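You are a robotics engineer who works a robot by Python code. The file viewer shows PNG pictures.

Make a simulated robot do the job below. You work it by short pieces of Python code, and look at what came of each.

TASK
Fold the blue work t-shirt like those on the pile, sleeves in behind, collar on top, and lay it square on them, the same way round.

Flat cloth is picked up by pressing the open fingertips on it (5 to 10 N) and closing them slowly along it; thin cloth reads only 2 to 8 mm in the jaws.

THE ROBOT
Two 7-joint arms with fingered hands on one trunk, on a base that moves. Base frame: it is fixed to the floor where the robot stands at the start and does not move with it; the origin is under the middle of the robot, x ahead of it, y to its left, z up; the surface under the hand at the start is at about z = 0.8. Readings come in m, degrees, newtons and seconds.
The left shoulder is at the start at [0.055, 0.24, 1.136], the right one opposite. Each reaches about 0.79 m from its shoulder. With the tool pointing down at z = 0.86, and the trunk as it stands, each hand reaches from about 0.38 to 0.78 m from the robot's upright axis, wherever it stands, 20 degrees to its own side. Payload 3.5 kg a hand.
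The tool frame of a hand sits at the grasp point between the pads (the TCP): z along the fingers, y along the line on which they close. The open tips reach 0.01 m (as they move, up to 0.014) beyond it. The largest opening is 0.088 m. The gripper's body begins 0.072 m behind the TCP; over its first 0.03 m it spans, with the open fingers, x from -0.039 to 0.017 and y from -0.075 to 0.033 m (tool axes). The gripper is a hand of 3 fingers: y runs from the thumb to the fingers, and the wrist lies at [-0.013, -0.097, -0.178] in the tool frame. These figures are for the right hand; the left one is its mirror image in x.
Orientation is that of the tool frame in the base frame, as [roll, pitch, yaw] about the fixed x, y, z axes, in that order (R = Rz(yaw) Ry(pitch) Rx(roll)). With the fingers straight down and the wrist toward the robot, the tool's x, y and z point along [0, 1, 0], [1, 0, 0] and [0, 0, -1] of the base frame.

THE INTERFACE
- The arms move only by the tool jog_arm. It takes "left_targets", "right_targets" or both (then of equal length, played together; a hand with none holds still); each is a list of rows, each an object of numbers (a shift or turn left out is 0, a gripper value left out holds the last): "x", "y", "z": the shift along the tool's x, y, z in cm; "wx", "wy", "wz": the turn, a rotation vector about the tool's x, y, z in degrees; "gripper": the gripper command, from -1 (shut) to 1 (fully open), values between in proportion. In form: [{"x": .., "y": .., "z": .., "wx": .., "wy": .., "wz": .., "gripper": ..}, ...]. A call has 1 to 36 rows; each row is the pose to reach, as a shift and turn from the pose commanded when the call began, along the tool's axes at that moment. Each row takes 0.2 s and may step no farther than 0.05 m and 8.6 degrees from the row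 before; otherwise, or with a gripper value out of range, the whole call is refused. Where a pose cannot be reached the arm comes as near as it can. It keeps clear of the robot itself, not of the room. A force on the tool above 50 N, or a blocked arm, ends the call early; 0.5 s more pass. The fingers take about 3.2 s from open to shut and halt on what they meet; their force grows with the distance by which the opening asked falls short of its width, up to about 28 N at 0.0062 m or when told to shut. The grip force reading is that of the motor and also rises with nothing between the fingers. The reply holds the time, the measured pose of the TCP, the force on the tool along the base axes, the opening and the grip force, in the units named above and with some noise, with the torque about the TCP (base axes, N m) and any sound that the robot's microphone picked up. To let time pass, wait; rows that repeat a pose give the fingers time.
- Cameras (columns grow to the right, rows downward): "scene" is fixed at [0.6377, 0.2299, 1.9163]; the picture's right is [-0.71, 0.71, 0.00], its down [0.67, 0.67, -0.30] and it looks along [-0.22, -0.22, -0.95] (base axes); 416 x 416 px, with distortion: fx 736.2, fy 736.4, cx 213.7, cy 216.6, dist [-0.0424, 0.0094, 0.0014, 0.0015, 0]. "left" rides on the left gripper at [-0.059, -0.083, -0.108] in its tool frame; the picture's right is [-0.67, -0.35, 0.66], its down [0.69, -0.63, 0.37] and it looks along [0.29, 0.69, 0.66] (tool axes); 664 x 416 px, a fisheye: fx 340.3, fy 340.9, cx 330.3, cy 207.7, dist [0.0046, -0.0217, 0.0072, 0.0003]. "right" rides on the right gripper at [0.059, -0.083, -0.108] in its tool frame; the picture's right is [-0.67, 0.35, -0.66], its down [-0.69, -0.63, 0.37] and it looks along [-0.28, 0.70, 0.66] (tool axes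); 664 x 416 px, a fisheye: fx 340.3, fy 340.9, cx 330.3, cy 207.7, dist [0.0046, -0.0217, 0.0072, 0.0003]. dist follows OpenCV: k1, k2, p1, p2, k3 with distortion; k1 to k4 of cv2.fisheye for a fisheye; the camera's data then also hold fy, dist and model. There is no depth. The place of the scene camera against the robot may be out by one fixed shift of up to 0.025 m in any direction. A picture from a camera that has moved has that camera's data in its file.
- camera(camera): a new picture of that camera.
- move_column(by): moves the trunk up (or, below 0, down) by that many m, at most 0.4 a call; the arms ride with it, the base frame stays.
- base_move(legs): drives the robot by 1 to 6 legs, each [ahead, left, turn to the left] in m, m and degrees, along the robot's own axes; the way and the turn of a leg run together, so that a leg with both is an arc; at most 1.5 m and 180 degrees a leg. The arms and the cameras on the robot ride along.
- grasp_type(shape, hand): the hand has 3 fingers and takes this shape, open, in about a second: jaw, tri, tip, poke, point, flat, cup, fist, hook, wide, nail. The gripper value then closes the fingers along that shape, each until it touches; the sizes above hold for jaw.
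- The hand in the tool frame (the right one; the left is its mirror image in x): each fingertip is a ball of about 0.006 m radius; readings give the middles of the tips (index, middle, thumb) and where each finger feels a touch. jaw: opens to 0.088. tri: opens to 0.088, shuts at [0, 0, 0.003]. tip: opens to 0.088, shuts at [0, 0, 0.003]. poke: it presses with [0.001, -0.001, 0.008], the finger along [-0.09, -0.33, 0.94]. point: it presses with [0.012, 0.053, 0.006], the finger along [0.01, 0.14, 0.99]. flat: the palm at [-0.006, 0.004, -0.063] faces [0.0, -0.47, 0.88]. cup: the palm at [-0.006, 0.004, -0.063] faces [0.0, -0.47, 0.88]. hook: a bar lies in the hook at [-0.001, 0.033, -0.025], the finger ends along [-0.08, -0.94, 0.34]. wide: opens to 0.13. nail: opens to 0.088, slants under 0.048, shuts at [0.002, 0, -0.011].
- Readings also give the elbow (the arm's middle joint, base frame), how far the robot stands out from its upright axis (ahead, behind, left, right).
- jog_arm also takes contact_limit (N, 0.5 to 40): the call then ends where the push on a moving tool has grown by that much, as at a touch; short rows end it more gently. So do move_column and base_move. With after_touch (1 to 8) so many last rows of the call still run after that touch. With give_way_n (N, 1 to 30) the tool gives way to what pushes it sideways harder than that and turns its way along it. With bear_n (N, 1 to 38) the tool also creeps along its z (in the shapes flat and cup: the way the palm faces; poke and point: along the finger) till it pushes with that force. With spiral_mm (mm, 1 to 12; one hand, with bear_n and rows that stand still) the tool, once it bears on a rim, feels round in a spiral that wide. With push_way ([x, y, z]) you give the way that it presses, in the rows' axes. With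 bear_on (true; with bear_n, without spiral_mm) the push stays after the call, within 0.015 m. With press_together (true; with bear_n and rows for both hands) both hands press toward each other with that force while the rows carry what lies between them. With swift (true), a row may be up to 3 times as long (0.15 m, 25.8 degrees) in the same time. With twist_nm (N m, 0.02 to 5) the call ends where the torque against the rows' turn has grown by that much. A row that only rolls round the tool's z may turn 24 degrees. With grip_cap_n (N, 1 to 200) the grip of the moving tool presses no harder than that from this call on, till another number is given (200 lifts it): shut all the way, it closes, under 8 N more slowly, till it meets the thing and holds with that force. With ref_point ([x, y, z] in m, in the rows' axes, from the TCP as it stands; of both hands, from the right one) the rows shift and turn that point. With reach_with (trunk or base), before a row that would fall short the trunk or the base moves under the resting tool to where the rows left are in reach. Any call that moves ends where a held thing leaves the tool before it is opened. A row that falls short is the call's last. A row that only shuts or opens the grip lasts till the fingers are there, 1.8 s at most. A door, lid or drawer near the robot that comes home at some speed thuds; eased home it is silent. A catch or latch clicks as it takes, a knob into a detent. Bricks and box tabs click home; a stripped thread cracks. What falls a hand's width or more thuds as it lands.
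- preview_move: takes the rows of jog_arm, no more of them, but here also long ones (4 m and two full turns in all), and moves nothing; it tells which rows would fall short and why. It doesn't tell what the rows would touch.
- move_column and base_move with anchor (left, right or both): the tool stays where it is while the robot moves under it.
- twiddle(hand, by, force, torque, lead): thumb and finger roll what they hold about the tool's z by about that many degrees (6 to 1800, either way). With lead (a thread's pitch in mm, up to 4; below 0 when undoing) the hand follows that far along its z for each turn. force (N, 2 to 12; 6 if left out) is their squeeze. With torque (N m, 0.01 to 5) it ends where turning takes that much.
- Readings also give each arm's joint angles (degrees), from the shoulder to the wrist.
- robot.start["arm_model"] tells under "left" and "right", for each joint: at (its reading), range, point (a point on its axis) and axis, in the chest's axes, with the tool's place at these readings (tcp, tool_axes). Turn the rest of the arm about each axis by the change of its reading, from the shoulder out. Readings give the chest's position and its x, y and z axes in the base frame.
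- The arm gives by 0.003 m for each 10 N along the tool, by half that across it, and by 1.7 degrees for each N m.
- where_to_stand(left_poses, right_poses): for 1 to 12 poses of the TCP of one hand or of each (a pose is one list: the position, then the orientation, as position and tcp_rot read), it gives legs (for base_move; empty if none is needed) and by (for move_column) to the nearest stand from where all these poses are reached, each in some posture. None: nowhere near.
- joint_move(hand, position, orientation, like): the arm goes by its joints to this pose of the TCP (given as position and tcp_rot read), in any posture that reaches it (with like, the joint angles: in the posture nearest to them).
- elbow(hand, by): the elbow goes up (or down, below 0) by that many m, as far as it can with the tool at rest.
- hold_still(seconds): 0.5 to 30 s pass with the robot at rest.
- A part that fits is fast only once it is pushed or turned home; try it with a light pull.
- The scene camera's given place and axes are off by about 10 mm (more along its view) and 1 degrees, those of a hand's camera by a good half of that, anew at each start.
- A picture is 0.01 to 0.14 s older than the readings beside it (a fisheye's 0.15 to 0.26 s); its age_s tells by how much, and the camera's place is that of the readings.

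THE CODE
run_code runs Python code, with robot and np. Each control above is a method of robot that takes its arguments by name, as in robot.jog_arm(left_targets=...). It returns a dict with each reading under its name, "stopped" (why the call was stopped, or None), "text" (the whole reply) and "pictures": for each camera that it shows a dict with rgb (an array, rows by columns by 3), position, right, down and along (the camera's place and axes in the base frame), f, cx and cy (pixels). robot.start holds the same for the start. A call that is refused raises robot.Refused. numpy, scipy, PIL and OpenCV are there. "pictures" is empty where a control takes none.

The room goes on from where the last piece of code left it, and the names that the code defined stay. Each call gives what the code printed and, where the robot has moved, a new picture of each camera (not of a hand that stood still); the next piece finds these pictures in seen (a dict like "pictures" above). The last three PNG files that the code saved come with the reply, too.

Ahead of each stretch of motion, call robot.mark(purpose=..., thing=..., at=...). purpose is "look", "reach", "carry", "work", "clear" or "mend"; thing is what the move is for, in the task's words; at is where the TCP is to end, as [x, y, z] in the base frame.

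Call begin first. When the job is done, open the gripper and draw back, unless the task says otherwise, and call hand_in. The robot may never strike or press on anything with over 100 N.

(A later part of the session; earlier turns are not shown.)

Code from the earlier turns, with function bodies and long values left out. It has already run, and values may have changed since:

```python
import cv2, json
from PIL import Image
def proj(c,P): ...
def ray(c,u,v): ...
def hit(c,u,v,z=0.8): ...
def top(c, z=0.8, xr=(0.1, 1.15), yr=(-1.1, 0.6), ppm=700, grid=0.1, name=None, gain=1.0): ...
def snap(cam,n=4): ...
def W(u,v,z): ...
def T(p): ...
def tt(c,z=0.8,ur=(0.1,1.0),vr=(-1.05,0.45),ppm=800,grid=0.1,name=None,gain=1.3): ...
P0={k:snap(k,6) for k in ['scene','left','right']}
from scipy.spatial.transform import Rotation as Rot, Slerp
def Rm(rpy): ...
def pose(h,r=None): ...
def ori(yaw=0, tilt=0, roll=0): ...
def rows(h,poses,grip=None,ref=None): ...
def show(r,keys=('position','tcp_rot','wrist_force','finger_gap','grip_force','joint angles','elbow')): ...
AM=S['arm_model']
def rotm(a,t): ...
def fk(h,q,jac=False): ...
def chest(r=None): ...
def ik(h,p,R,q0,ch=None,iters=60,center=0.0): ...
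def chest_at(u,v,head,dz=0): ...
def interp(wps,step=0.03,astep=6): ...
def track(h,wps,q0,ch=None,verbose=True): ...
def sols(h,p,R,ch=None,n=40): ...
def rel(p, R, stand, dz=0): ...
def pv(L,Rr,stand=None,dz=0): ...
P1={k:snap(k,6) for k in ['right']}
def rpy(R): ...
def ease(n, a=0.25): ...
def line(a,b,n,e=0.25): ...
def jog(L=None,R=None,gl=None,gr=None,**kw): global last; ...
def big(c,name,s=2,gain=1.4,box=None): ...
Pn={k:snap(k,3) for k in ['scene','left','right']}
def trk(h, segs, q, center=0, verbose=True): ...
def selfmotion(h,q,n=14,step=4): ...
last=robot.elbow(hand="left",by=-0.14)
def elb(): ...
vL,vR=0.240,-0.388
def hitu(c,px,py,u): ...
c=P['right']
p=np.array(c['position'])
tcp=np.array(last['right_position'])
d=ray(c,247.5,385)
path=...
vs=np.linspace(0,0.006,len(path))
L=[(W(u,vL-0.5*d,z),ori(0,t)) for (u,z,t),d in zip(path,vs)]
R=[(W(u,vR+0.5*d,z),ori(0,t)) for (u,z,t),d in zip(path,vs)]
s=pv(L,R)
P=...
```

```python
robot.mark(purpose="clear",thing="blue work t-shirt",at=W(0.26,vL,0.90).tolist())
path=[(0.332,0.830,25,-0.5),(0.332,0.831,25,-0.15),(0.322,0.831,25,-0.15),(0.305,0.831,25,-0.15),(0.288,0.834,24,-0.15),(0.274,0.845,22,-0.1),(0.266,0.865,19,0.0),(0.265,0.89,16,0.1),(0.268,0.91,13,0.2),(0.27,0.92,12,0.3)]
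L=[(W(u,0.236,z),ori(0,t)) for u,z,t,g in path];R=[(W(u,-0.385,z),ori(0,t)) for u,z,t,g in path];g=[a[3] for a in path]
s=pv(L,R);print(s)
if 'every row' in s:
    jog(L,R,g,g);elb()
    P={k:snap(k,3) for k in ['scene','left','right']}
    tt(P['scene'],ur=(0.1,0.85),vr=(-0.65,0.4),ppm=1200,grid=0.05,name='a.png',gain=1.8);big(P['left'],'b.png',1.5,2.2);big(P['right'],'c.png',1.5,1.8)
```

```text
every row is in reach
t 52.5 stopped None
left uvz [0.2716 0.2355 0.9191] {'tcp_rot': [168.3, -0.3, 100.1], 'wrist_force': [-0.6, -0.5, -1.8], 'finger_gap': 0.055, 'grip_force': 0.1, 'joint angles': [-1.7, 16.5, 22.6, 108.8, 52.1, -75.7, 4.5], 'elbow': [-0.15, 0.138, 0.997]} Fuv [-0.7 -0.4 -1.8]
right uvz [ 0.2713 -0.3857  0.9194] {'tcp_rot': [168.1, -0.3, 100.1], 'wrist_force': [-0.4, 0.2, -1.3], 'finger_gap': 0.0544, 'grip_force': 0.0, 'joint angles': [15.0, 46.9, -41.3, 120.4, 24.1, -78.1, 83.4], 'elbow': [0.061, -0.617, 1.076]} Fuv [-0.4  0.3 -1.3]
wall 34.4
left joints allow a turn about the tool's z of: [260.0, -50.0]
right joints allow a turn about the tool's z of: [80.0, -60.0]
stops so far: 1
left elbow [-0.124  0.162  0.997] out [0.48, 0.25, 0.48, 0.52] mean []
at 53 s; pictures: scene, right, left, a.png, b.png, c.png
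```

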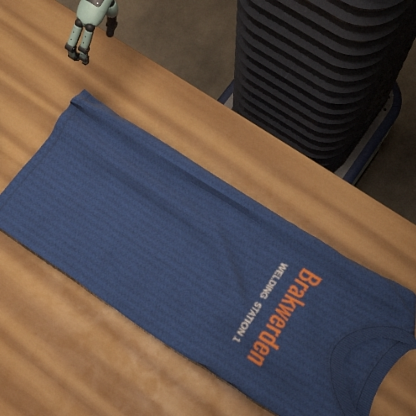

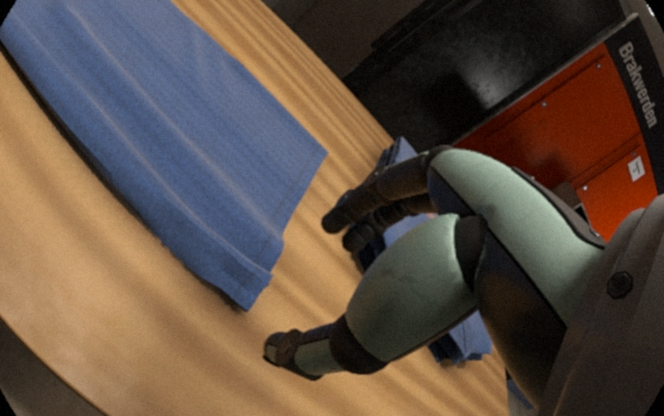

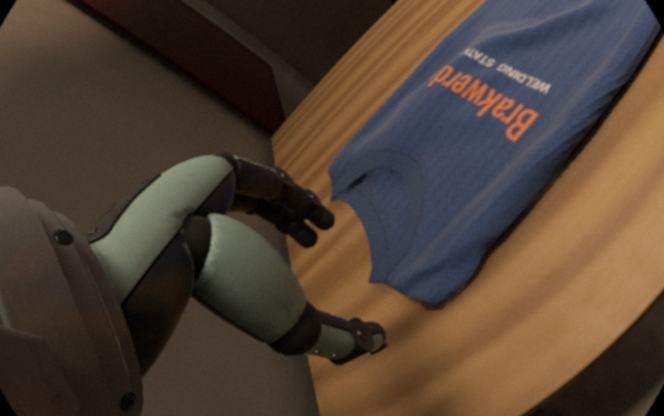

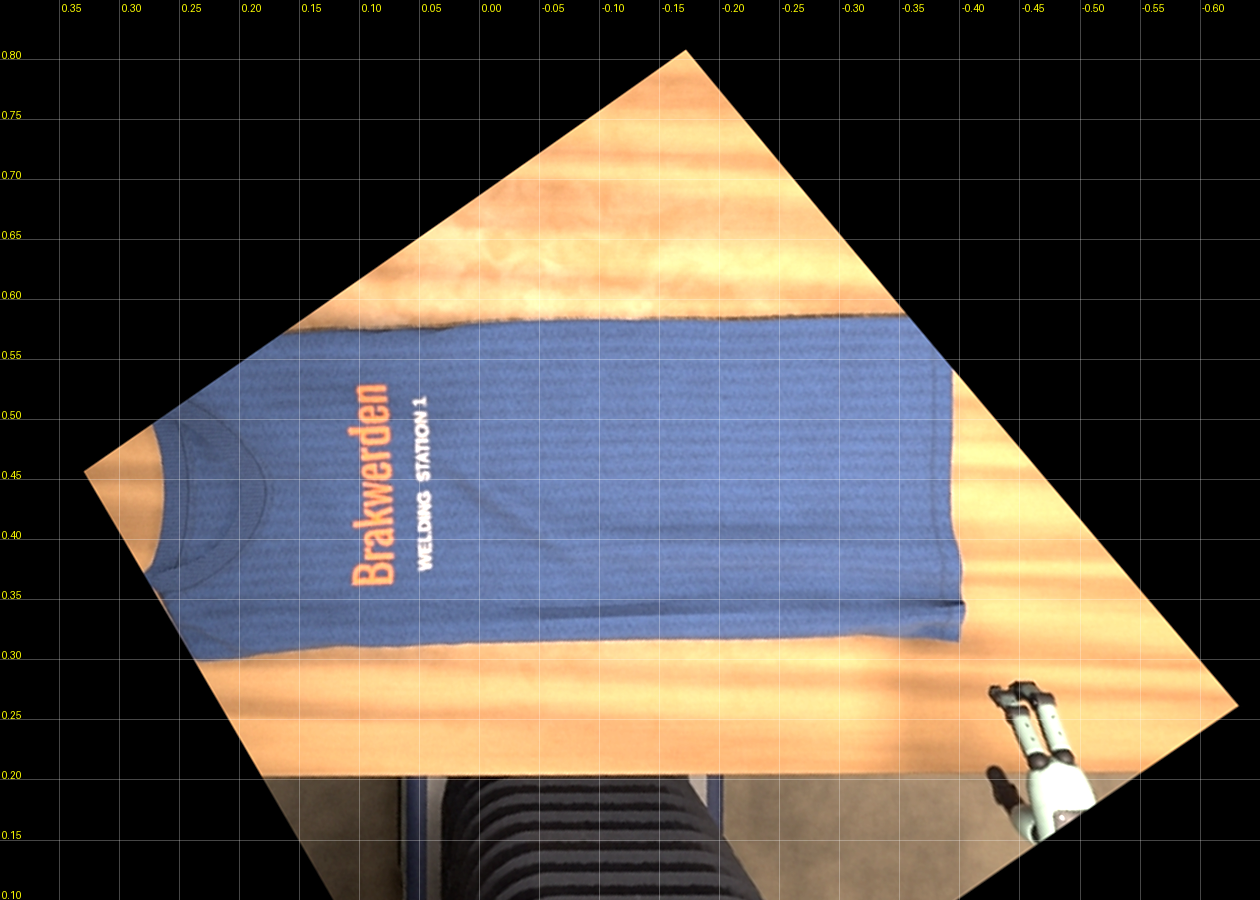

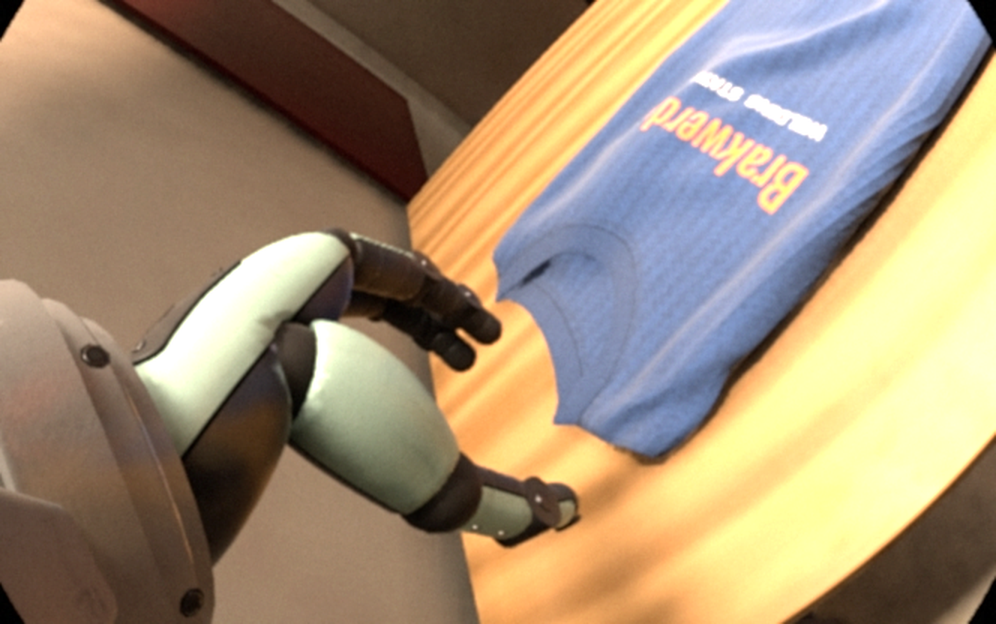

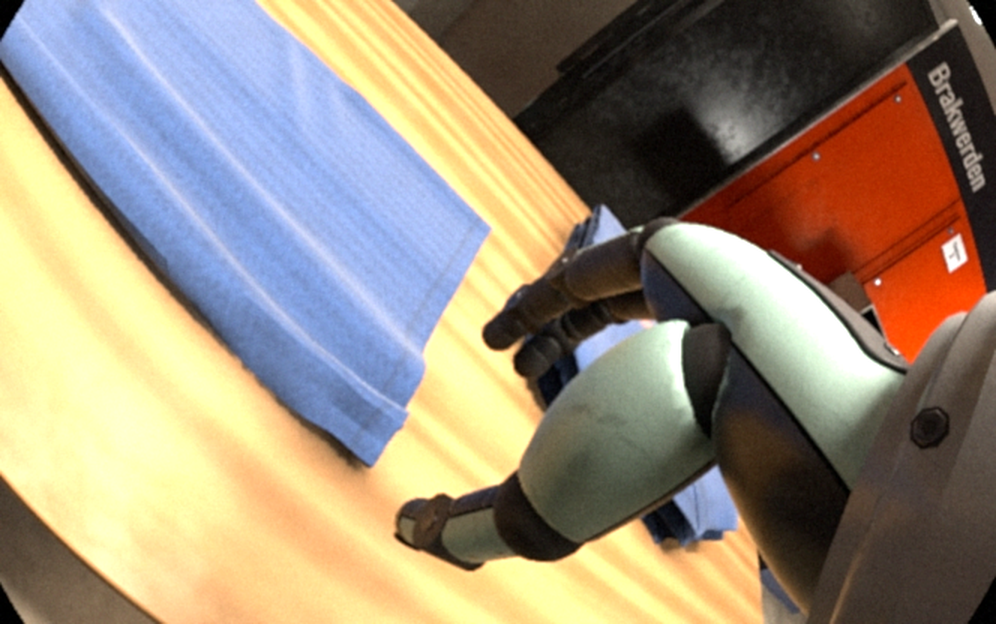

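```python
Pst=P
ims=[np.array(tt(c,z=0.848,ur=(0.35,0.85),vr=(-0.9,-0.4),ppm=1100,grid=0.05,gain=1.6)) for c in [P0['right'],P1['right'],Pn['right'],Pst['right']]]
Image.fromarray(np.vstack([np.hstack(ims[:2]),np.hstack(ims[2:])])).save('a.png')
tt(Pst['left'],z=0.806,ur=(0.2,0.7),vr=(-0.2,0.4),ppm=1400,grid=0.05,name='b.png',gain=1.8)
tt(Pst['right'],z=0.806,ur=(0.2,0.7),vr=(-0.55,0.05),ppm=1400,grid=0.05,name='c.png',gain=1.4)
```

```text
at 53 s; pictures: a.png, b.png, c.png
```

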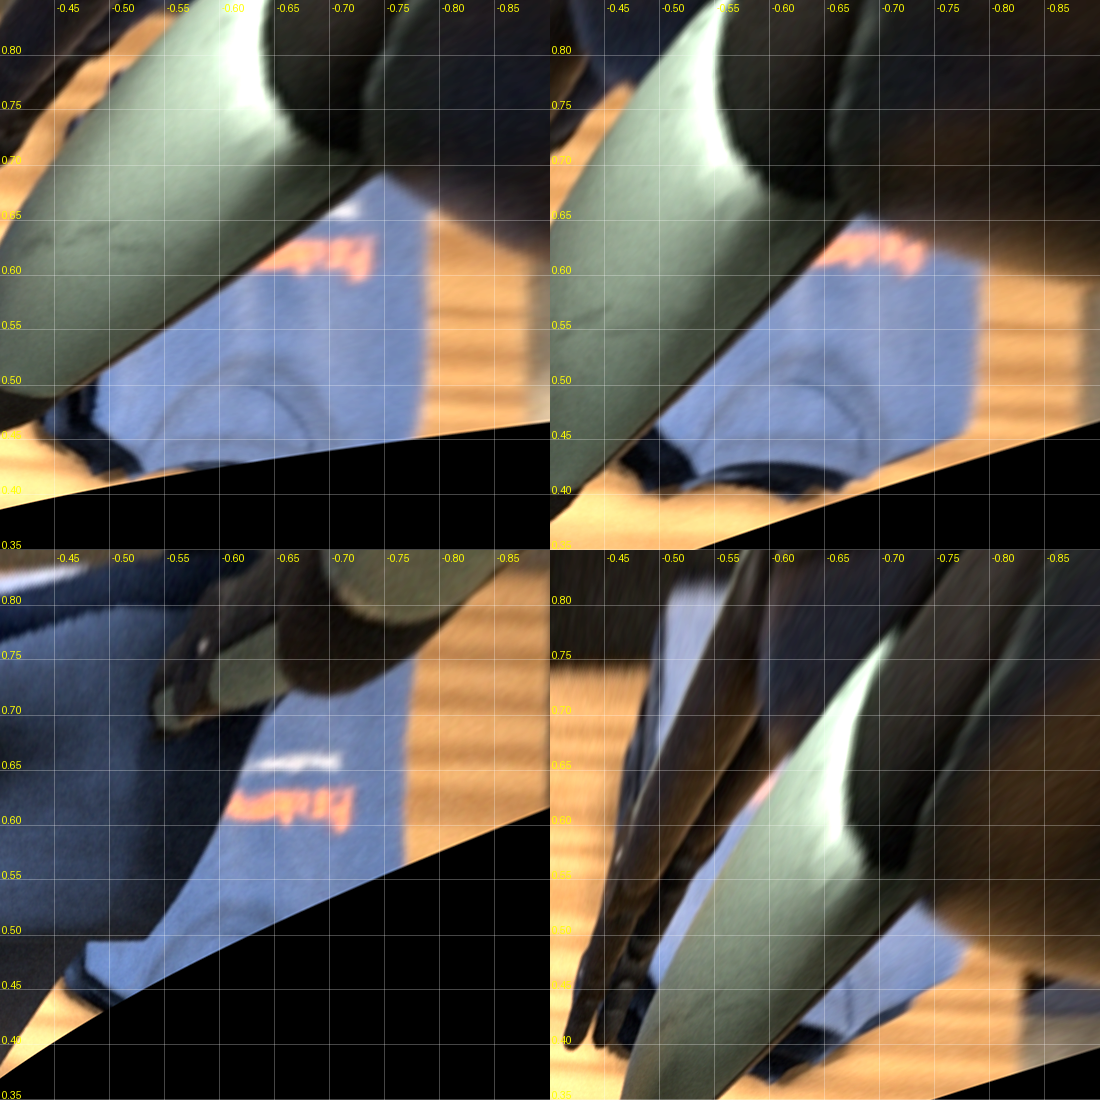

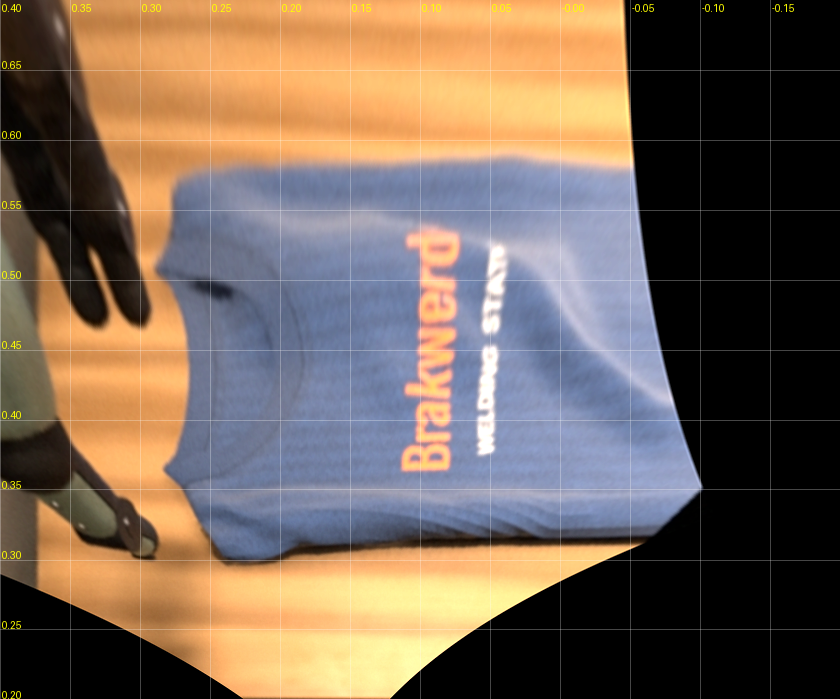

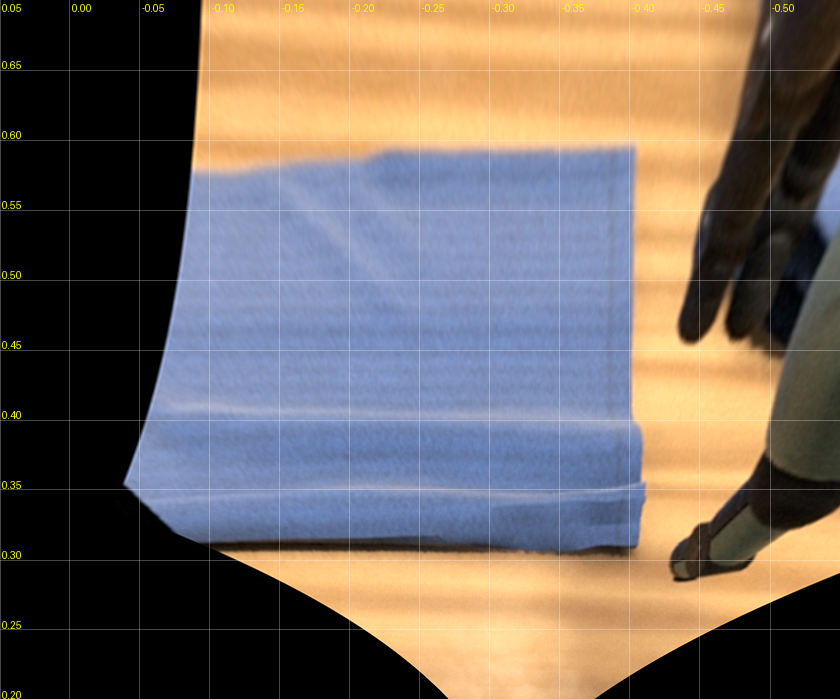

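```python
import os
print(os.getcwd());print(sorted(os.listdir('.')))
```

```text
/workdir/runs/start0
['.link', '.mark', '.new', '.shown', 'a.png', 'b.png', 'c.png', 'left0.png', 'now.json', 'pics', 'printed.txt', 'right0.png', 'scene0.png', 'top_left.png', 'top_right.png', 'top_scene.png']
at 53 s; pictures: none, as the robot has not moved
```

```python
print(sorted(os.listdir('pics')))
```

```text
['000_left.json', '000_left.png', '000_right.json', '000_right.png', '000_scene.json', '000_scene.png', '001_left.json', '001_left.png', '001_right.json', '001_right.png', '001_scene.json', '001_scene.png', '002_scene.json', '002_scene.png', '003_scene.json', '003_scene.png', '004_scene.json', '004_scene.png', '005_scene.json', '005_scene.png', '006_scene.json', '006_scene.png', '007_scene.json', '007_scene.png', '008_left.json', '008_left.png', '009_left.json', '009_left.png', '010_left.json', '010_left.png', '011_left.json', '011_left.png', '012_left.json', '012_left.png', '013_left.json', '013_left.png', '014_right.json', '014_right.png', '015_right.json', '015_right.png', '016_right.json', '016_right.png', '017_right.json', '017_right.png', '018_right.json', '018_right.png', '019_right.json', '019_right.png', '023_left.json', '023_left.png', '023_right.json', '023_right.png', '023_scene.json', '023_scene.png', '032_left.json', '032_left.png', '032_right.json', '032_right.png', '032_scene.json', '032_scene.png', '041_left.json', '041_left.png', '041_right.json', '041_right.png', '041_scene.json', '041_scene.png', '043_left.json', '043_left.png', '043_right.json', '043_right.png', '043_scene.json', '043_scene.png', '044_right.json', '044_right.png', '045_right.json', '045_right.png', '046_right.json', '046_right.png', '047_right.json', '047_right.png', '048_right.json',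 '048_right.png', '049_right.json', '049_right.png', '051_left.json', '051_left.png', '051_right.json', '051_right.png', '051_scene.json', '051_scene.png', '052_right.json', '052_right.png', '053_right.json', '053_right.png', '054_right.json', '054_right.png', '055_right.json', '055_right.png', '057_left.json', '057_left.png', '057_right.json', '057_right.png', '057_scene.json', '057_scene.png', '059_left.json', '059_left.png', '059_right.json', '059_right.png', '059_scene.json', '059_scene.png', '060_scene.json', '060_scene.png', '061_scene.json', '061_scene.png', '062_scene.json', '062_scene.png', '063_left.json', '063_left.png', '064_left.json', '064_left.png', '065_left.json', '065_left.png', '066_right.json', '066_right.png', '067_right.json', '067_right.png', '068_right.json', '068_right.png', '070_left.json', '070_left.png', '070_right.json', '070_right.png', '070_scene.json', '070_scene.png', '071_scene.json', '071_scene.png', '072_scene.json', '072_scene.png', '073_scene.json', '073_scene.png', '074_left.json', '074_left.png', '075_left.json', '075_left.png', '076_left.json', '076_left.png', '077_right.json', '077_right.png', '078_right.json', '078_right.png', '079_right.json', '079_right.png', '082_left.json', '082_left.png', '082_right.json', '082_right.png', '082_scene.json', '082_scene.png', '083_scene.json', '083_scene.png', '084_scene.json', '084_scene.png', '085_scene.json', '085_scene.png', '086_left.json', '086_left.png', '087_left.json', '087_left.png', '088_left.json', '088_left.png', '089_right.json', '089_right.png', '090_right.json', '090_right.png', '091_right.json', '091_right.png', '093_left.json', '093_left.png', '093_right.json', '093_right.png', '093_scene.json', '093_scene.png', '095_left.json', '095_left.png', '095_right.json', '095_right.png',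 '095_scene.json', '095_scene.png', '097_left.json', '097_left.png', '097_right.json', '097_right.png', '097_scene.json', '097_scene.png', '100_left.json', '100_left.png', '100_right.json', '100_right.png', '100_scene.json', '100_scene.png', '101_scene.json', '101_scene.png', '102_scene.json', '102_scene.png', '103_scene.json', '103_scene.png', '104_scene.json', '104_scene.png', '105_left.json', '105_left.png', '106_left.json', '106_left.png', '107_left.json', '107_left.png', '108_left.json', '108_left.png', '109_right.json', '109_right.png', '110_right.json', '110_right.png', '111_right.json', '111_right.png', '112_right.json', '112_right.png', '115_scene.json', '115_scene.png', '116_scene.json', '116_scene.png', '117_scene.json', '117_scene.png', '118_left.json', '118_left.png', '119_left.json', '119_left.png', '120_left.json', '120_left.png', '121_right.json', '121_right.png', '122_right.json', '122_right.png', '123_right.json', '123_right.png', '124_left.json', '124_left.png', '124_right.json', '124_right.png', '124_scene.json', '124_scene.png', '127_scene.json', '127_scene.png', '128_scene.json', '128_scene.png', '129_scene.json', '129_scene.png', '130_left.json', '130_left.png', '131_left.json', '131_left.png', '132_left.json', '132_left.png', '133_right.json', '133_right.png', '134_right.json', '134_right.png', '135_right.json', '135_right.png', '136_left.json', '136_left.png', '136_right.json', '136_right.png', '136_scene.json', '136_scene.png', '139_scene.json', '139_scene.png', '140_scene.json', '140_scene.png', '141_scene.json', '141_scene.png', '142_left.json', '142_left.png', '143_left.json', '143_left.png', '144_left.json', '144_left.png', '145_right.json', '145_right.png', '146_right.json', '146_right.png', '147_right.json', '147_right.png', '148_left.json',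 '148_left.png', '148_right.json', '148_right.png', '148_scene.json', '148_scene.png', '151_scene.json', '151_scene.png', '152_scene.json', '152_scene.png', '153_scene.json', '153_scene.png', '154_left.json', '154_left.png', '155_left.json', '155_left.png', '156_left.json', '156_left.png', '157_right.json', '157_right.png', '158_right.json', '158_right.png', '159_right.json', '159_right.png', '160_left.json', '160_left.png', '160_right.json', '160_right.png', '160_scene.json', '160_scene.png', '163_scene.json', '163_scene.png', '164_scene.json', '164_scene.png', '165_scene.json', '165_scene.png', '166_left.json', '166_left.png', '167_left.json', '167_left.png', '168_left.json', '168_left.png', '169_right.json', '169_right.png', '170_right.json', '170_right.png', '171_right.json', '171_right.png', '172_left.json', '172_left.png', '172_right.json', '172_right.png', '172_scene.json', '172_scene.png']
at 53 s; pictures: none, as the robot has not moved
```

```python
print(open('pics/097_right.json').read())
def load(*names):
    acc=[np.array(Image.open(f'pics/{n}.png').convert('RGB')).astype(float) for n in names]
    c=json.load(open(f'pics/{names[0]}.json'))
    c=dict(c);c['rgb']=np.mean(acc,0).round().astype(np.uint8);return c
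try:
    H=[load('097_right'),load('109_right','110_right','111_right','112_right'),load('121_right','122_right','123_right'),load('077_right','078_right','079_right'),load('133_right','134_right','135_right'),load('145_right','146_right','147_right')]
    ims=[np.array(tt(c,z=0.848,ur=(0.35,0.9),vr=(-0.88,-0.42),ppm=950,grid=0.05,gain=1.6)) for c in H]
    Image.fromarray(np.vstack([np.hstack(ims[:3]),np.hstack(ims[3:])])).save('a.png')
    for c in H:print(T(c['position']).round(3))
except Exception as e: print(repr(e))
```

```text
{"position": [0.3093, -0.263, 1.3483], "right": [0.208, -0.636, 0.7432], "down": [-0.3351, -0.7602, -0.5566], "along": [0.919, -0.1333, -0.3712], "f": 340.3, "cx": 330.3, "cy": 207.7, "fy": 340.9, "dist": [0.0046, -0.0217, 0.0072, 0.0003], "model": "fisheye", "age_s": 0.199}
[ 0.259 -0.313  1.348]
[ 0.209 -0.328  1.388]
[ 0.315 -0.329  1.293]
[ 0.297 -0.309  1.106]
[ 0.472 -0.329  1.122]
[ 0.274 -0.329  0.958]
at 53 s; pictures: a.png
```

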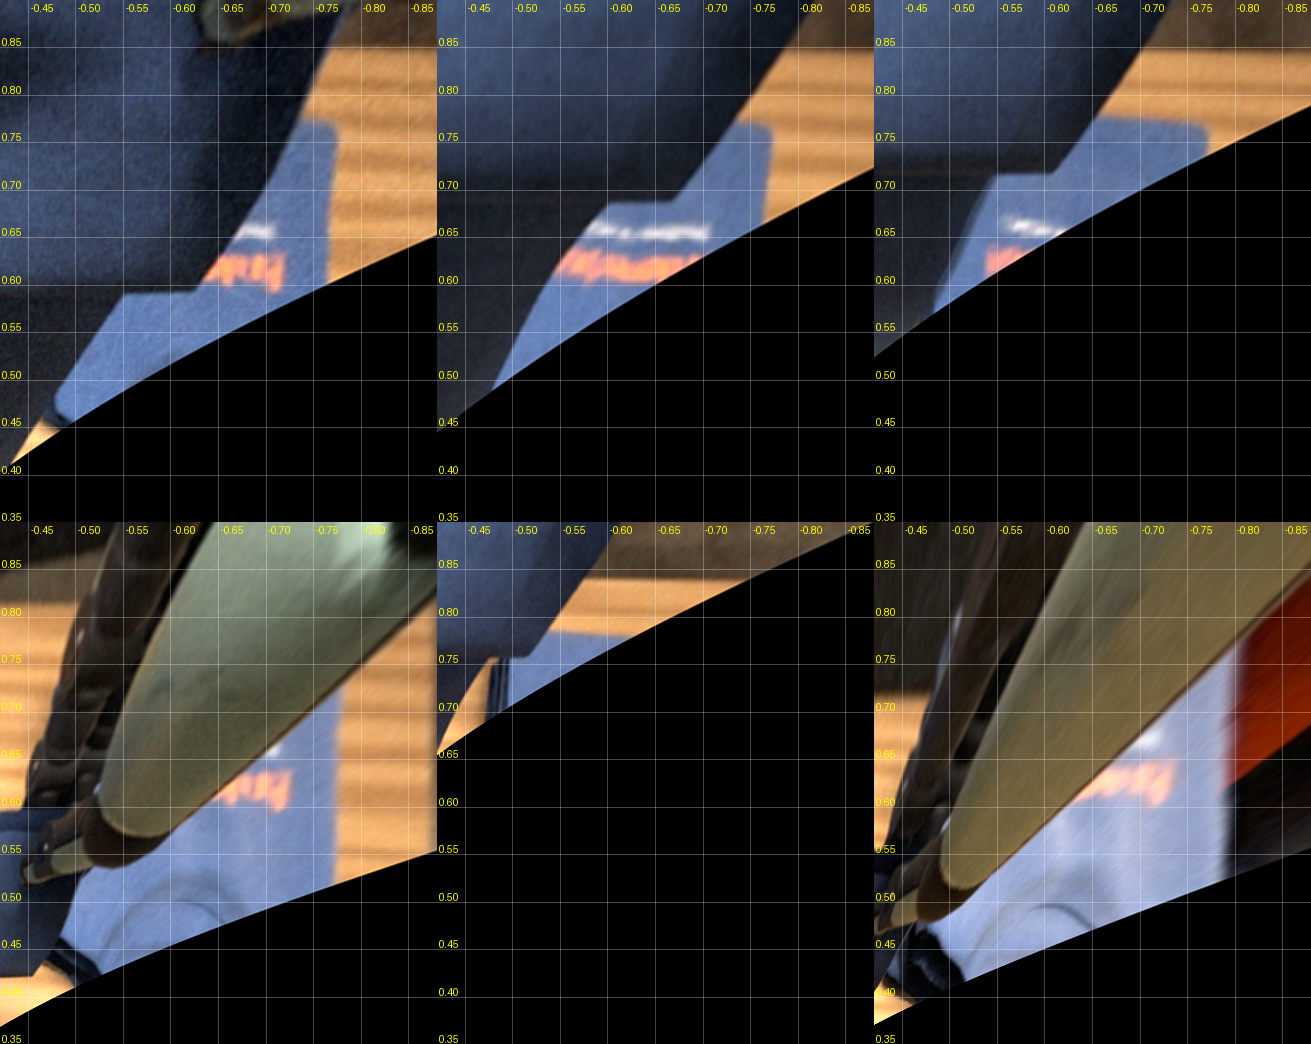

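```python
# column outline from two stands
for nm,px,st in [('000',(263,77),(0.0036,0.0021,0.1)),('043',(287,8),(-0.1403,-0.0871,9.6))]:
    c=load(nm+'_scene')
    for z in (0.8,0.85,0.9,0.95):
        X=hit(c,*px,z)-np.array([st[0],st[1],0]);print(nm,z,(Rot.from_euler('z',-st[2],degrees=True).apply(X)).round(3))
for x in (0.70,0.73,0.76,0.79):
    for t in (0,):
        print(x,t,pv([(W(x-0.153,-0.173+0.095,0.88),ori(0,t))],[(W(x-0.153,-0.173-0.095,0.88),ori(0,t))]))
r=robot.where_to_stand(left_poses=[W(0.75,-0.535,0.88).tolist()+rpy(ori(-3))],right_poses=[W(0.74,-0.725,0.88).tolist()+rpy(ori(-3))]);print(r['text'])
r=robot.where_to_stand(left_poses=[W(0.54,-0.08,0.815).tolist()+rpy(ori(-90))],right_poses=[W(0.355,-0.08,0.815).tolist()+rpy(ori(-90))]);print(r['text'])
ims=[np.array(tt(c,z=0,ur=(-0.5,3.0),vr=(-3.5,0.5),ppm=150,grid=0.5,gain=2)) for c in [H[0],H[3],Pst['right'],P1['right']]]
Image.fromarray(np.vstack([np.hstack(ims[:2]),np.hstack(ims[2:])])).save('a.png')
```

```text
000 0.8 [ 0.146 -0.141  0.8  ]
000 0.85 [ 0.168 -0.125  0.85 ]
000 0.9 [ 0.19  -0.108  0.9  ]
000 0.95 [ 0.212 -0.092  0.95 ]
043 0.8 [ 0.14  -0.142  0.8  ]
043 0.85 [ 0.171 -0.127  0.85 ]
043 0.9 [ 0.201 -0.112  0.9  ]
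043 0.95 [ 0.232 -0.098  0.95 ]
0.7 0 left hand would fall short: row 1 (row 1: the arm is stretched; short by 0.04 m and 1.0 degrees; the last pose is in reach with the trunk moved by -0.15 m; with reach_with the robot looks for a place from which the rows are in reach)
right hand would fall short: row 1 (row 1: the arm is stretched; short by 0.037 m and 1.0 degrees; the last pose is in reach with the trunk moved by -0.15 m; with reach_with the robot looks for a place from which the rows are in reach)
0.73 0 left hand would fall short: row 1 (row 1: the arm is stretched; short by 0.071 m and 2.0 degrees; the last pose is in reach with the trunk moved by -0.2 m; with reach_with the robot looks for a place from which the rows are in reach)
right hand would fall short: row 1 (row 1: the arm is stretched; short by 0.065 m and 2.0 degrees; the last pose is in reach with the trunk moved by -0.2 m; with reach_with the robot looks for a place from which the rows are in reach)
0.76 0 left hand would fall short: row 1 (row 1: the arm is stretched; short by 0.102 m and 2.0 degrees; the last pose is in reach with the trunk moved by -0.25 m; with reach_with the robot looks for a place from which the rows are in reach)
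right hand would fall short: row 1 (row 1: the arm is stretched; short by 0.091 m and 3.0 degrees; the last pose is in reach with the trunk moved by -0.3 m; with reach_with the robot looks for a place from which the rows are in reach)
0.79 0 left hand would fall short: row 1 (row 1: the arm is stretched; short by 0.133 m and 3.0 degrees; the last pose is in reach with the trunk moved by -0.35 m; with reach_with the robot looks for a place from which the rows are in reach)
right hand would fall short: row 1 (row 1: the arm is stretched; short by 0.118 m and 3.0 degrees; the last pose is in reach with the trunk moved by -0.25 m; with reach_with the robot looks for a place from which the rows are in reach)
legs: [[0.225, -0.45, 0.0]]
by: -0.2
legs: [[0.15, 0.075, 0.0]]
by: -0.3
at 53 s; pictures: scene, a.png
```

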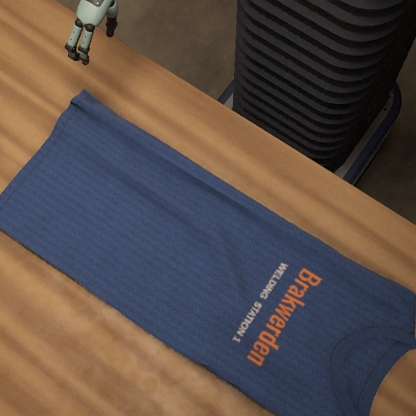

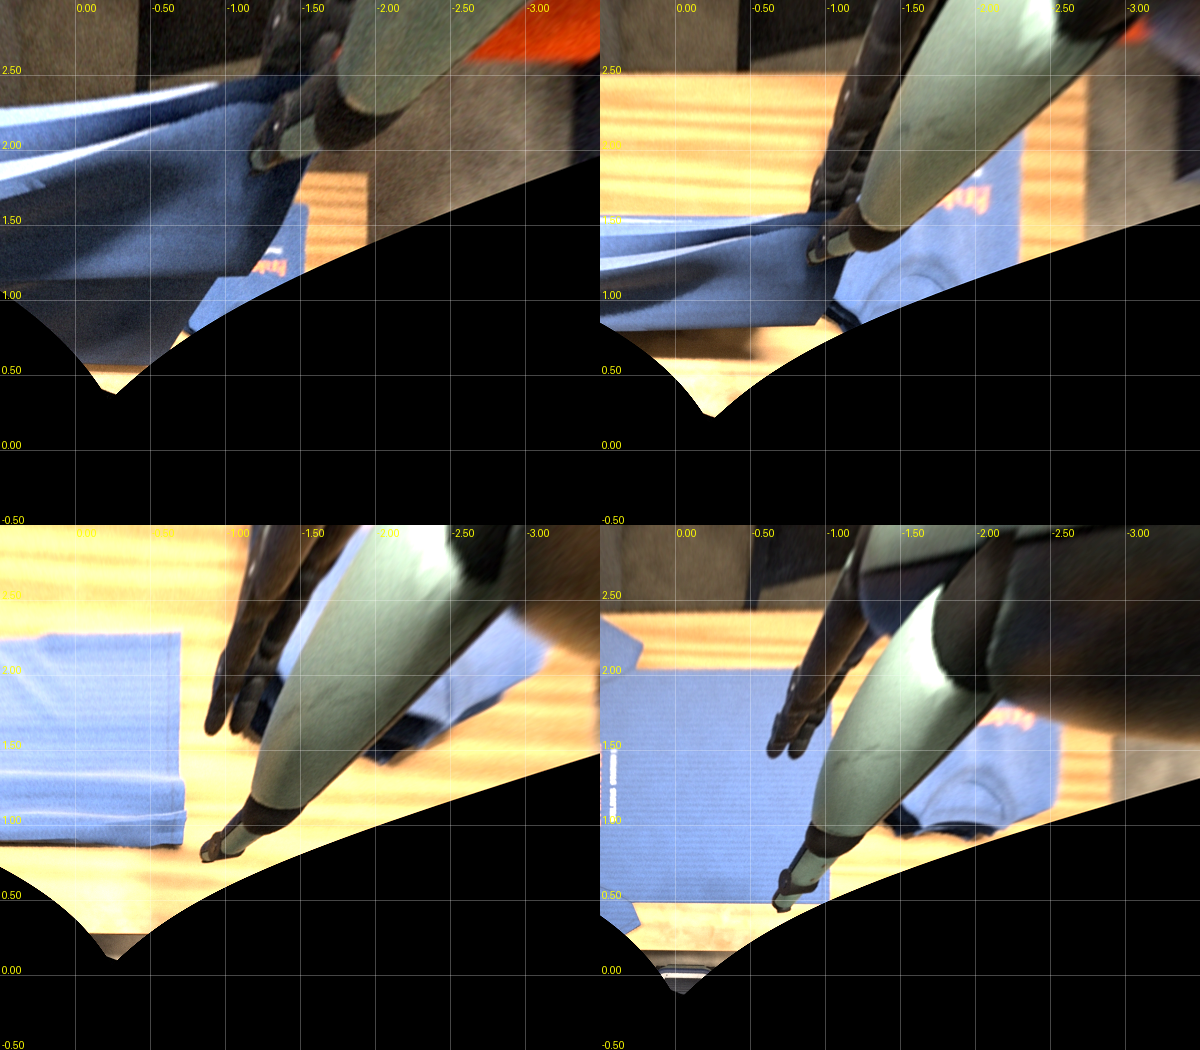

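```python
def chest_at(u,v,head,dz=0):
    Rz=Rot.from_euler('z',head+10,degrees=True).as_matrix()
    pitch=np.interp(dz,[-0.218,0,0.14,0.236],[19.5,8.6,1.6,0]);cx=np.interp(dz,[-0.218,0,0.14,0.236],[0.066,0.0137,-0.0203,-0.028])
    return W(u,v,0)+Rz@np.array([cx,0,1.1411+dz]),Rz@Rot.from_euler('y',pitch,degrees=True).as_matrix()
def chest_clear(h,q):
    # rough least distance of the arm's joint points from a chest box, chest axes
    P_,Rt,J,pts=fk(h,q,True);pp=[pts[3],pts[4],pts[5],pts[6],(pts[2]+pts[3])/2,(pts[4]+pts[5])/2]
    return min(np.linalg.norm(np.maximum(np.abs(p-np.array([0,0,-0.1]))-np.array([0.12,0.14,0.22]),0)) for p in pp)
vM=-0.082
res=[]
for dz in (0.05,-0.04,-0.12):
  for su in (-0.12,-0.07,-0.02):
    for sv in (-0.15,-0.07,0.0):
      for hd in (0,-15,-28):
        ch=chest_at(su,sv,hd,dz);o=[]
        for h,u in (('left',0.54),('right',0.357)):
            q,e,ea,el=ik(h,W(u,vM,0.815),ori(hd-(30 if h=='left' else 0)),[30,30,-10,100,45,-95,45],ch,center=2);best=None
            for y in np.arange(hd-(30 if h=='left' else 0),-96,-5):
                q,e,ea,el=ik(h,W(u,vM,0.815),ori(y),q,ch,center=2,iters=25)
                if e>0.003 or ea>1.5:break
                best=(int(y),q.round(0).astype(int).tolist(),T(el).round(2).tolist(),round(chest_clear(h,q),2))
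            o.append(best)
        if o[0] and o[1] and o[0][0]<=-80 and o[1][0]<=-65: print(dz,su,sv,hd,o)
```

```text
0.05 -0.12 -0.07 -15 [(-80, [69, 16, -15, 14, 89, -73, -56], [0.27, 0.08, 1.09], np.float64(0.16)), (-75, [83, -21, -88, 27, 92, -114, 168], [0.13, -0.18, 1.09], np.float64(0.08))]
0.05 -0.12 0.0 -28 [(-93, [58, 26, -14, 32, 93, -83, -50], [0.3, 0.13, 1.05], np.float64(0.18)), (-68, [83, -21, -90, 33, 82, -104, 152], [0.1, -0.16, 1.1], np.float64(0.08))]
0.05 -0.07 -0.07 -15 [(-95, [57, 21, -22, 42, 97, -88, -48], [0.3, 0.13, 1.03], np.float64(0.17)), (-70, [49, -21, -46, 57, 44, -147, 170], [0.12, -0.21, 0.99], np.float64(0.05))]
0.05 -0.07 0.0 -15 [(-95, [68, 11, -22, 20, 93, -79, -57], [0.31, 0.13, 1.08], np.float64(0.15)), (-85, [40, -21, -30, 65, 31, -153, 170], [0.09, -0.14, 0.97], np.float64(0.04))]
0.05 -0.07 0.0 -28 [(-93, [45, 30, -19, 60, 93, -83, -34], [0.33, 0.19, 1.01], np.float64(0.19)), (-78, [59, -21, -56, 50, 54, -138, 169], [0.11, -0.17, 1.02], np.float64(0.06))]
0.05 -0.02 -0.07 0 [(-95, [67, 5, -31, 30, 97, -84, -54], [0.3, 0.12, 1.06], np.float64(0.13)), (-70, [21, -21, -33, 86, 23, -161, 166], [0.1, -0.18, 0.93], np.float64(0.02))]
0.05 -0.02 -0.07 -15 [(-95, [46, 26, -27, 65, 97, -87, -35], [0.32, 0.18, 1.0], np.float64(0.18)), (-65, [33, -21, -48, 74, 35, -155, 165], [0.11, -0.21, 0.95], np.float64(0.02))]
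0.05 -0.02 0.0 0 [(-85, [73, -4, -33, 19, 91, -69, -50], [0.3, 0.14, 1.08], np.float64(0.12)), (-85, [16, -21, -22, 93, 17, -162, 166], [0.09, -0.12, 0.92], np.float64(0.01))]
0.05 -0.02 0.0 -15 [(-95, [53, 18, -30, 56, 92, -82, -35], [0.34, 0.19, 1.01], np.float64(0.16)), (-80, [26, -21, -36, 80, 27, -160, 167], [0.09, -0.14, 0.93], np.float64(0.02))]
0.05 -0.02 0.0 -28 [(-93, [37, 33, -22, 77, 91, -82, -24], [0.36, 0.22, 0.99], np.float64(0.2)), (-78, [39, -21, -51, 69, 42, -154, 170], [0.1, -0.17, 0.96], np.float64(0.03))]
-0.04 -0.12 0.0 -15 [(-95, [79, 16, -14, 25, 92, -93, -45], [0.3, 0.13, 1.02], np.float64(0.16)), (-65, [50, -21, -26, 77, 31, -158, 148], [0.08, -0.15, 0.89], np.float64(0.06))]
-0.04 -0.12 0.0 -28 [(-93, [56, 34, -11, 62, 98, -99, -24], [0.32, 0.17, 0.95], np.float64(0.2)), (-73, [74, -21, -47, 53, 65, -152, 170], [0.1, -0.18, 0.96], np.float64(0.08))]
at 53 s; pictures: none, as the robot has not moved
```

```python
def margin(h,q):
    lo,hi=np.array(AM[h]['range']).T;return np.minimum(q-lo,hi-q).min()
for st in [(-0.04,-0.08,0,-0.04),(-0.07,-0.04,-15,0.0),(-0.04,-0.08,0,-0.16)]:
    ch=chest_at(*st);print(st)
    for y in (-90,):
        ss=sols('right',W(0.357,vM,0.815),ori(y),ch,n=120)
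        seen_=[]
        for q,el in sorted(ss,key=lambda a:-margin('right',a[0])):
            if any(abs(q-s).max()<25 for s in seen_):continue
            seen_.append(q);print('  ',y,q.round(0),T(el).round(2),'margin %.0f clear %.2f'%(margin('right',q),chest_clear('right',q)))
```

```text
(-0.04, -0.08, 0, -0.04)
   -90 [ 110.   12. -104.   88. -117.  117.  -36.] [ 0.33 -0.23  1.14] margin 35 clear 0.13
   -90 [ 124.    6. -120.   88.  -90.   95.  -31.] [ 0.31 -0.19  1.19] margin 27 clear 0.09
   -90 [  97.   14.  -91.   88. -146.  141.  -50.] [ 0.34 -0.26  1.08] margin 18 clear 0.14
   -90 [  93.   14.  -86.   88.  147. -151. -113.] [ 0.34 -0.26  1.06] margin 13 clear 0.15
   -90 [ 131.    1. -128.   88.  153.  -85. -163.] [ 0.28 -0.16  1.21] margin 9 clear 0.08
(-0.07, -0.04, -15, 0.0)
   -90 [  97.   -3.  -97.   64. -144.  127.  -63.] [ 0.23 -0.23  1.11] margin 20 clear 0.12
   -90 [  97.   -3.  -97.   64.  127. -128. -152.] [ 0.23 -0.23  1.1 ] margin 20 clear 0.12
   -90 [ 108.   -6. -111.   64. -117.  110.  -53.] [ 0.23 -0.2   1.15] margin 17 clear 0.10
   -90 [ 121.  -13. -130.   63.  -84.   91.  -50.] [ 0.21 -0.15  1.19] margin 10 clear 0.08
   -90 [  81.   -4.  -77.   64.  126. -160. -133.] [ 0.22 -0.24  1.04] margin 4 clear 0.12
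   -90 [ 81.  -4. -76.  64. 162. 162. -96.] [ 0.22 -0.24  1.04] margin 2 clear 0.12
(-0.04, -0.08, 0, -0.16)
   -90 [ 130.   22.  -98.   99. -109.  126.  -39.] [ 0.35 -0.25  1.11] margin 38 clear 0.10
   -90 [ 150.   15. -119.   99.  -77.   99.  -37.] [ 0.29 -0.2   1.18] margin 20 clear 0.08
   -90 [ 118.   22.  -85.   99. -135.  151.  -51.] [ 0.37 -0.27  1.05] margin 13 clear 0.13
   -90 [ 135.   21. -103.   99.  160. -119. -137.] [ 0.34 -0.24  1.13] margin 4 clear 0.10
   -90 [ 167.    0. -137.   98.  -45.   81.  -51.] [ 0.21 -0.13  1.2 ] margin 3 clear 0.07
at 53 s; pictures: none, as the robot has not moved
```

```python
c=load('000_scene')
for px in [(263,50),(263,77),(278,104),(360,172),(385,175),(415,165)]:
    X=hit(c,*px,0.84);print(px,(X-np.array([0.0036,0.0021,0])).round(3),T(X).round(3))
out=[]
for dz in (0.08,0.03,-0.03):
  for su in (-0.12,-0.08,-0.04):
    for sv in (-0.12,-0.06,0.0):
      for hd in (0,-12,-24):
        ch=chest_at(su,sv,hd,dz);o=[]
        for h,u,yy in (('left',0.54,-85),('right',0.357,-60)):
            q=np.array([30,30,-10,100,45,-95,45.]);ok=True
            for y in np.linspace(hd-(30 if h=='left' else 0),yy,8):
                q,e,ea,el=ik(h,W(u,vM,0.815),ori(y),q,ch,center=1,iters=40)
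            if e>0.003 or ea>1.5:ok=False
            o.append((ok,min(margin(h,q),q[3]-15),q.round(0).astype(int).tolist(),T(el).round(2).tolist(),float(round(chest_clear(h,q),2))))
        if o[0][0] and o[1][0]: out.append((min(o[0][1],o[1][1]),dz,su,sv,hd,o[0][2:],o[1][2:]))
for a in sorted(out,key=lambda a:-a[0])[:14]:print(round(a[0]),*a[1:])
```

```text
(263, 50) [ 0.127 -0.163  0.84 ] [ 0.101 -0.181  0.84 ]
(263, 77) [ 0.164 -0.128  0.84 ] [ 0.143 -0.153  0.84 ]
(278, 104) [ 0.182 -0.077  0.84 ] [ 0.17  -0.106  0.84 ]
(360, 172) [0.177 0.095 0.84 ] [0.194 0.064 0.84 ]
(385, 175) [0.153 0.126 0.84 ] [0.176 0.099 0.84 ]
(415, 165) [0.106 0.149 0.84 ] [0.134 0.129 0.84 ]
2 0.08 -0.04 0.0 -12 ([59, 9, -29, 34, 87, -70, -44], [0.3, 0.16, 1.06], 0.14) ([18, -21, -31, 82, -6, -122, 120], [0.04, -0.13, 0.95], 0.02)
2 0.08 -0.08 0.0 -24 ([51, 22, -21, 43, 87, -73, -40], [0.3, 0.16, 1.05], 0.17) ([41, -21, -43, 57, 15, -118, 131], [0.06, -0.16, 1.0], 0.04)
2 0.03 -0.12 0.0 -24 ([59, 24, -16, 41, 88, -81, -38], [0.29, 0.15, 1.02], 0.18) ([54, -21, -40, 55, 25, -124, 134], [0.06, -0.17, 0.98], 0.06)
2 0.08 -0.04 0.0 -24 ([43, 26, -26, 61, 85, -73, -28], [0.32, 0.2, 1.02], 0.18) ([28, -21, -43, 70, 7, -122, 128], [0.05, -0.15, 0.97], 0.02)
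2 0.03 -0.08 0.0 -12 ([68, 10, -22, 30, 87, -77, -42], [0.29, 0.14, 1.04], 0.15) ([30, -21, -28, 83, 4, -133, 125], [0.05, -0.14, 0.92], 0.02)
2 0.08 -0.08 -0.12 -12 ([58, 19, -20, 29, 94, -79, -56], [0.28, 0.09, 1.07], 0.17) ([64, -21, -68, 40, 58, -121, 163], [0.14, -0.23, 1.07], 0.07)
2 0.08 -0.08 -0.06 -24 ([44, 29, -19, 53, 92, -77, -39], [0.29, 0.15, 1.03], 0.19) ([71, -21, -84, 42, 69, -111, 157], [0.12, -0.21, 1.09], 0.07)
2 0.08 -0.04 -0.12 -12 ([46, 25, -26, 55, 94, -80, -41], [0.29, 0.14, 1.03], 0.17) ([47, -21, -57, 55, 44, -137, 166], [0.14, -0.24, 1.02], 0.04)
2 0.08 -0.04 -0.06 -12 ([51, 18, -28, 48, 90, -75, -40], [0.3, 0.15, 1.04], 0.16) ([28, -21, -41, 71, 11, -132, 141], [0.08, -0.19, 0.97], 0.02)
2 0.08 -0.04 -0.06 -24 ([36, 32, -22, 69, 90, -76, -30], [0.31, 0.19, 1.02], 0.19) ([45, -21, -61, 58, 37, -130, 153], [0.11, -0.22, 1.01], 0.04)
2 0.03 -0.12 -0.12 -12 ([70, 19, -15, 18, 93, -84, -57], [0.27, 0.07, 1.07], 0.17) ([71, -21, -58, 39, 58, -127, 160], [0.13, -0.23, 1.04], 0.08)
2 0.03 -0.12 -0.06 -24 ([51, 31, -14, 50, 93, -85, -36], [0.28, 0.14, 1.01], 0.19) ([88, -21, -90, 38, 85, -107, 154], [0.11, -0.21, 1.09], 0.08)
2 0.03 -0.08 -0.12 -12 ([54, 25, -20, 52, 95, -88, -38], [0.28, 0.12, 1.0], 0.18) ([57, -21, -51, 56, 52, -145, 168], [0.14, -0.24, 0.99], 0.06)
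2 0.03 -0.08 -0.06 -12 ([59, 19, -22, 45, 91, -83, -37], [0.29, 0.14, 1.02], 0.16) ([39, -21, -37, 71, 23, -143, 146], [0.09, -0.19, 0.94], 0.03)
at 53 s; pictures: none, as the robot has not moved
```

```python
def trk2(h,segs,q,center=0.2,n=14):
    q=np.array(q,float);qs=[]
    for a,b in zip(segs[:-1],segs[1:]):
        mx=-9;w=0;mg=99;cl=9
        for s in np.linspace(0,1,n+1)[1:]:
            rv=Rot.from_matrix(b[1]@a[1].T).as_rotvec()
            p=a[0]+(b[0]-a[0])*s;R=Rot.from_rotvec(rv*s).as_matrix()@a[1]
            st=np.array(a[2])+(np.array(b[2])-np.array(a[2]))*s
            q,e,ea,el=ik(h,p,R,q,chest_at(*st),center=center);mx=max(mx,T(el)[1]);w=max(w,e+0.004*ea);mg=min(mg,margin(h,q));cl=min(cl,chest_clear(h,q))
            qs.append((q.copy(),st))
        print('  ',T(b[0]).round(2),q.round(0),'err %.3f margin %.0f clear %.2f'%(w,mg,cl),'elbow',T(el).round(2),'maxv %.2f'%mx)
    return qs
def hands(cu,cv,z,yaw,tilt,half=0.095):
    # yaw: heading of the hands' y axis; left hand is to its left
    d=np.array([-np.sin(np.radians(yaw)),np.cos(np.radians(yaw))])
    return [(W(cu+s*half*d[0],cv+s*half*d[1],z),ori(yaw,tilt)) for s in (1,-1)]
def plan(G,dzl,tl):
    Gs=G;Gh=G[:3]+(dzl,);Pl=(-0.01,-0.63,-3,dzl);Pb=(-0.01,-0.63,-3,-0.14)
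    return [(hands(0.448,vM,0.815,-90,0),Gs),(hands(0.448,vM,0.815+dzl-G[3],-90,0),Gh),(hands(0.448,vM,1.17,-85,tl*0.3),Gh),(hands(0.43,G[1],1.22,-45+G[2]/2,tl),Gh),(hands(G[0]+0.46,G[1],1.23,G[2],tl),Gh),
            (hands(0.45,-0.63,1.23,-3,tl),Pl),(hands(0.58,-0.63,1.06,-3,tl*0.5),Pl),(hands(0.58,-0.63,1.06,-3,tl*0.5),Pb),(hands(0.75,-0.635,0.885,-3,0),Pb)]
pl=plan((-0.05,-0.08,0,-0.04),0.15,25)
print('right');qr=trk2('right',[(a[1][0],a[1][1],s) for a,s in pl],[110,12,-104,88,-117,117,-36])
print('left');ql=trk2('left',[(a[0][0],a[0][1],s) for a,s in pl],[59,19,-22,45,91,-83,-37])
ch=chest_at(-0.01,-0.63,-3,-0.14)
ss=sols('right',W(0.745,-0.73,0.885),ori(-3),ch,n=100);seen_=[]
for q,el in sorted(ss,key=lambda a:-margin('right',a[0])):
    if any(abs(q-s).max()<25 for s in seen_):continue
    seen_.append(q);print('  ',q.round(0),T(el).round(2),'margin %.0f'%(margin('right',q)))
```

```text
right
   [ 0.35 -0.08  1.  ] [ 102.    7. -109.   75. -114.  114.  -45.] err 0.000 margin 30 clear 0.13 elbow [ 0.27 -0.22  1.33] maxv -0.22
   [ 0.35 -0.09  1.17] [ 126.   12. -110.   81. -107.  127.  -65.] err 0.000 margin 30 clear 0.10 elbow [ 0.23 -0.21  1.46] maxv -0.21
   [ 0.36 -0.15  1.22] [ 140.   23. -116.  113. -125.  112.  -70.] err 0.000 margin 30 clear 0.09 elbow [ 0.19 -0.25  1.53] maxv -0.21
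   [ 0.41 -0.17  1.23] [ 136.   51. -123.  131. -156.   75.  -75.] err 0.000 margin 8 clear 0.10 elbow [ 0.18 -0.4   1.53] maxv -0.26
   [ 0.45 -0.72  1.23] [ 135.   47. -120.  129. -155.   78.  -76.] err 0.000 margin 8 clear 0.16 elbow [ 0.21 -0.94  1.53] maxv -0.44
   [ 0.58 -0.72  1.06] [ 106.   32. -120.   89. -148.   54.  -83.] err 0.000 margin 8 clear 0.16 elbow [ 0.3  -0.91  1.39] maxv -0.91
   [ 0.58 -0.72  1.06] [ 152.   54. -111.   98. -113.   72. -123.] err 0.000 margin 18 clear 0.16 elbow [ 0.27 -0.96  1.24] maxv -0.92
   [ 0.75 -0.73  0.88] [ 118.   24. -105.   33.  -97.   64. -159.] err 0.000 margin 13 clear 0.13 elbow [ 0.38 -0.85  1.07] maxv -0.85
left
   [ 0.54 -0.08  1.  ] [ 81.   1.  -9.   5.  85. -86. -59.] err 0.012 margin 3 clear 0.13 elbow [0.27 0.08 1.26] maxv 0.14
   [ 0.54 -0.07  1.17] [  95.    8.    2.    4.   90. -101.  -44.] err 0.021 margin 2 clear 0.13 elbow [0.28 0.09 1.34] maxv 0.09
   [ 0.5  -0.01  1.22] [ 97.  16.  -4.   4.  93. -88. -26.] err 0.196 margin 2 clear 0.14 elbow [0.28 0.13 1.36] maxv 0.13
   [0.41 0.01 1.23] [ 112.   -4.   -4.    4.   29. -104.   64.] err 0.323 margin 2 clear 0.10 elbow [0.24 0.01 1.4 ] maxv 0.12
   [ 0.45 -0.54  1.23] [ 111.    0.   -3.    4.   32. -103.   58.] err 0.334 margin 2 clear 0.10 elbow [ 0.29 -0.54  1.41] maxv -0.03
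   [ 0.58 -0.54  1.06] [ 86.   2.  -3.   4.  20. -62.  37.] err 0.326 margin 2 clear 0.11 elbow [ 0.33 -0.49  1.29] maxv -0.49
   [ 0.58 -0.54  1.06] [ 134.   17.   -3.    4.   47. -113.   49.] err 0.206 margin 2 clear 0.09 elbow [ 0.35 -0.49  1.18] maxv -0.49
   [ 0.75 -0.54  0.88] [111.  15.  -5.   4.  36. -75.  32.] err 0.180 margin 2 clear 0.09 elbow [ 0.4  -0.47  1.06] maxv -0.47
   [ 120.   23. -112.   33.  125.  -61.   54.] [ 0.38 -0.84  1.08] margin 31
   [109.  23. -70.  33.  90. -77.  59.] [ 0.39 -0.86  1.04] margin 31
   [103.  19. -44.  33.  69. -85.  57.] [ 0.39 -0.85  1.01] margin 31
   [ 99.   7.   2.  33.  29. -92.  47.] [ 0.38 -0.81  0.98] margin 30
   [100.  -0.  28.  33.   4. -90.  38.] [ 0.38 -0.79  0.98] margin 23
   [105.  -5.  53.  33. -19. -85.  30.] [ 0.37 -0.77  0.99] margin 18
   [121.  -7. 116.  33. -78. -65.  16.] [ 0.36 -0.75  1.05] margin 16
   [111.  -8.  77.  33.  94.  78. 159.] [ 0.37 -0.75  1.01] margin 13
   [ 114.   24.  -91.   34. -112.   69. -160.] [ 0.38 -0.85  1.06] margin 12
   [122.  -7. 119.  33.  63.  64. 161.] [ 0.36 -0.75  1.05] margin 11
   [102.  -2.  37.  33. 124.  89. 163.] [ 0.37 -0.78  0.98] margin 9
   [ 126.   -3.  139.   33. -104.  -58.   17.] [ 0.36 -0.75  1.07] margin 8
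   [ 107.   22.  -62.   33. -142.   80. -167.] [ 0.39 -0.85  1.03] margin 5
   [ 127.   17. -144.   33.  -49.   52. -164.] [ 0.37 -0.82  1.09] margin 3
   [ 99.   5.   8.  33. 149.  92. 170.] [ 0.38 -0.81  0.98] margin 2
at 53 s; pictures: none, as the robot has not moved
```

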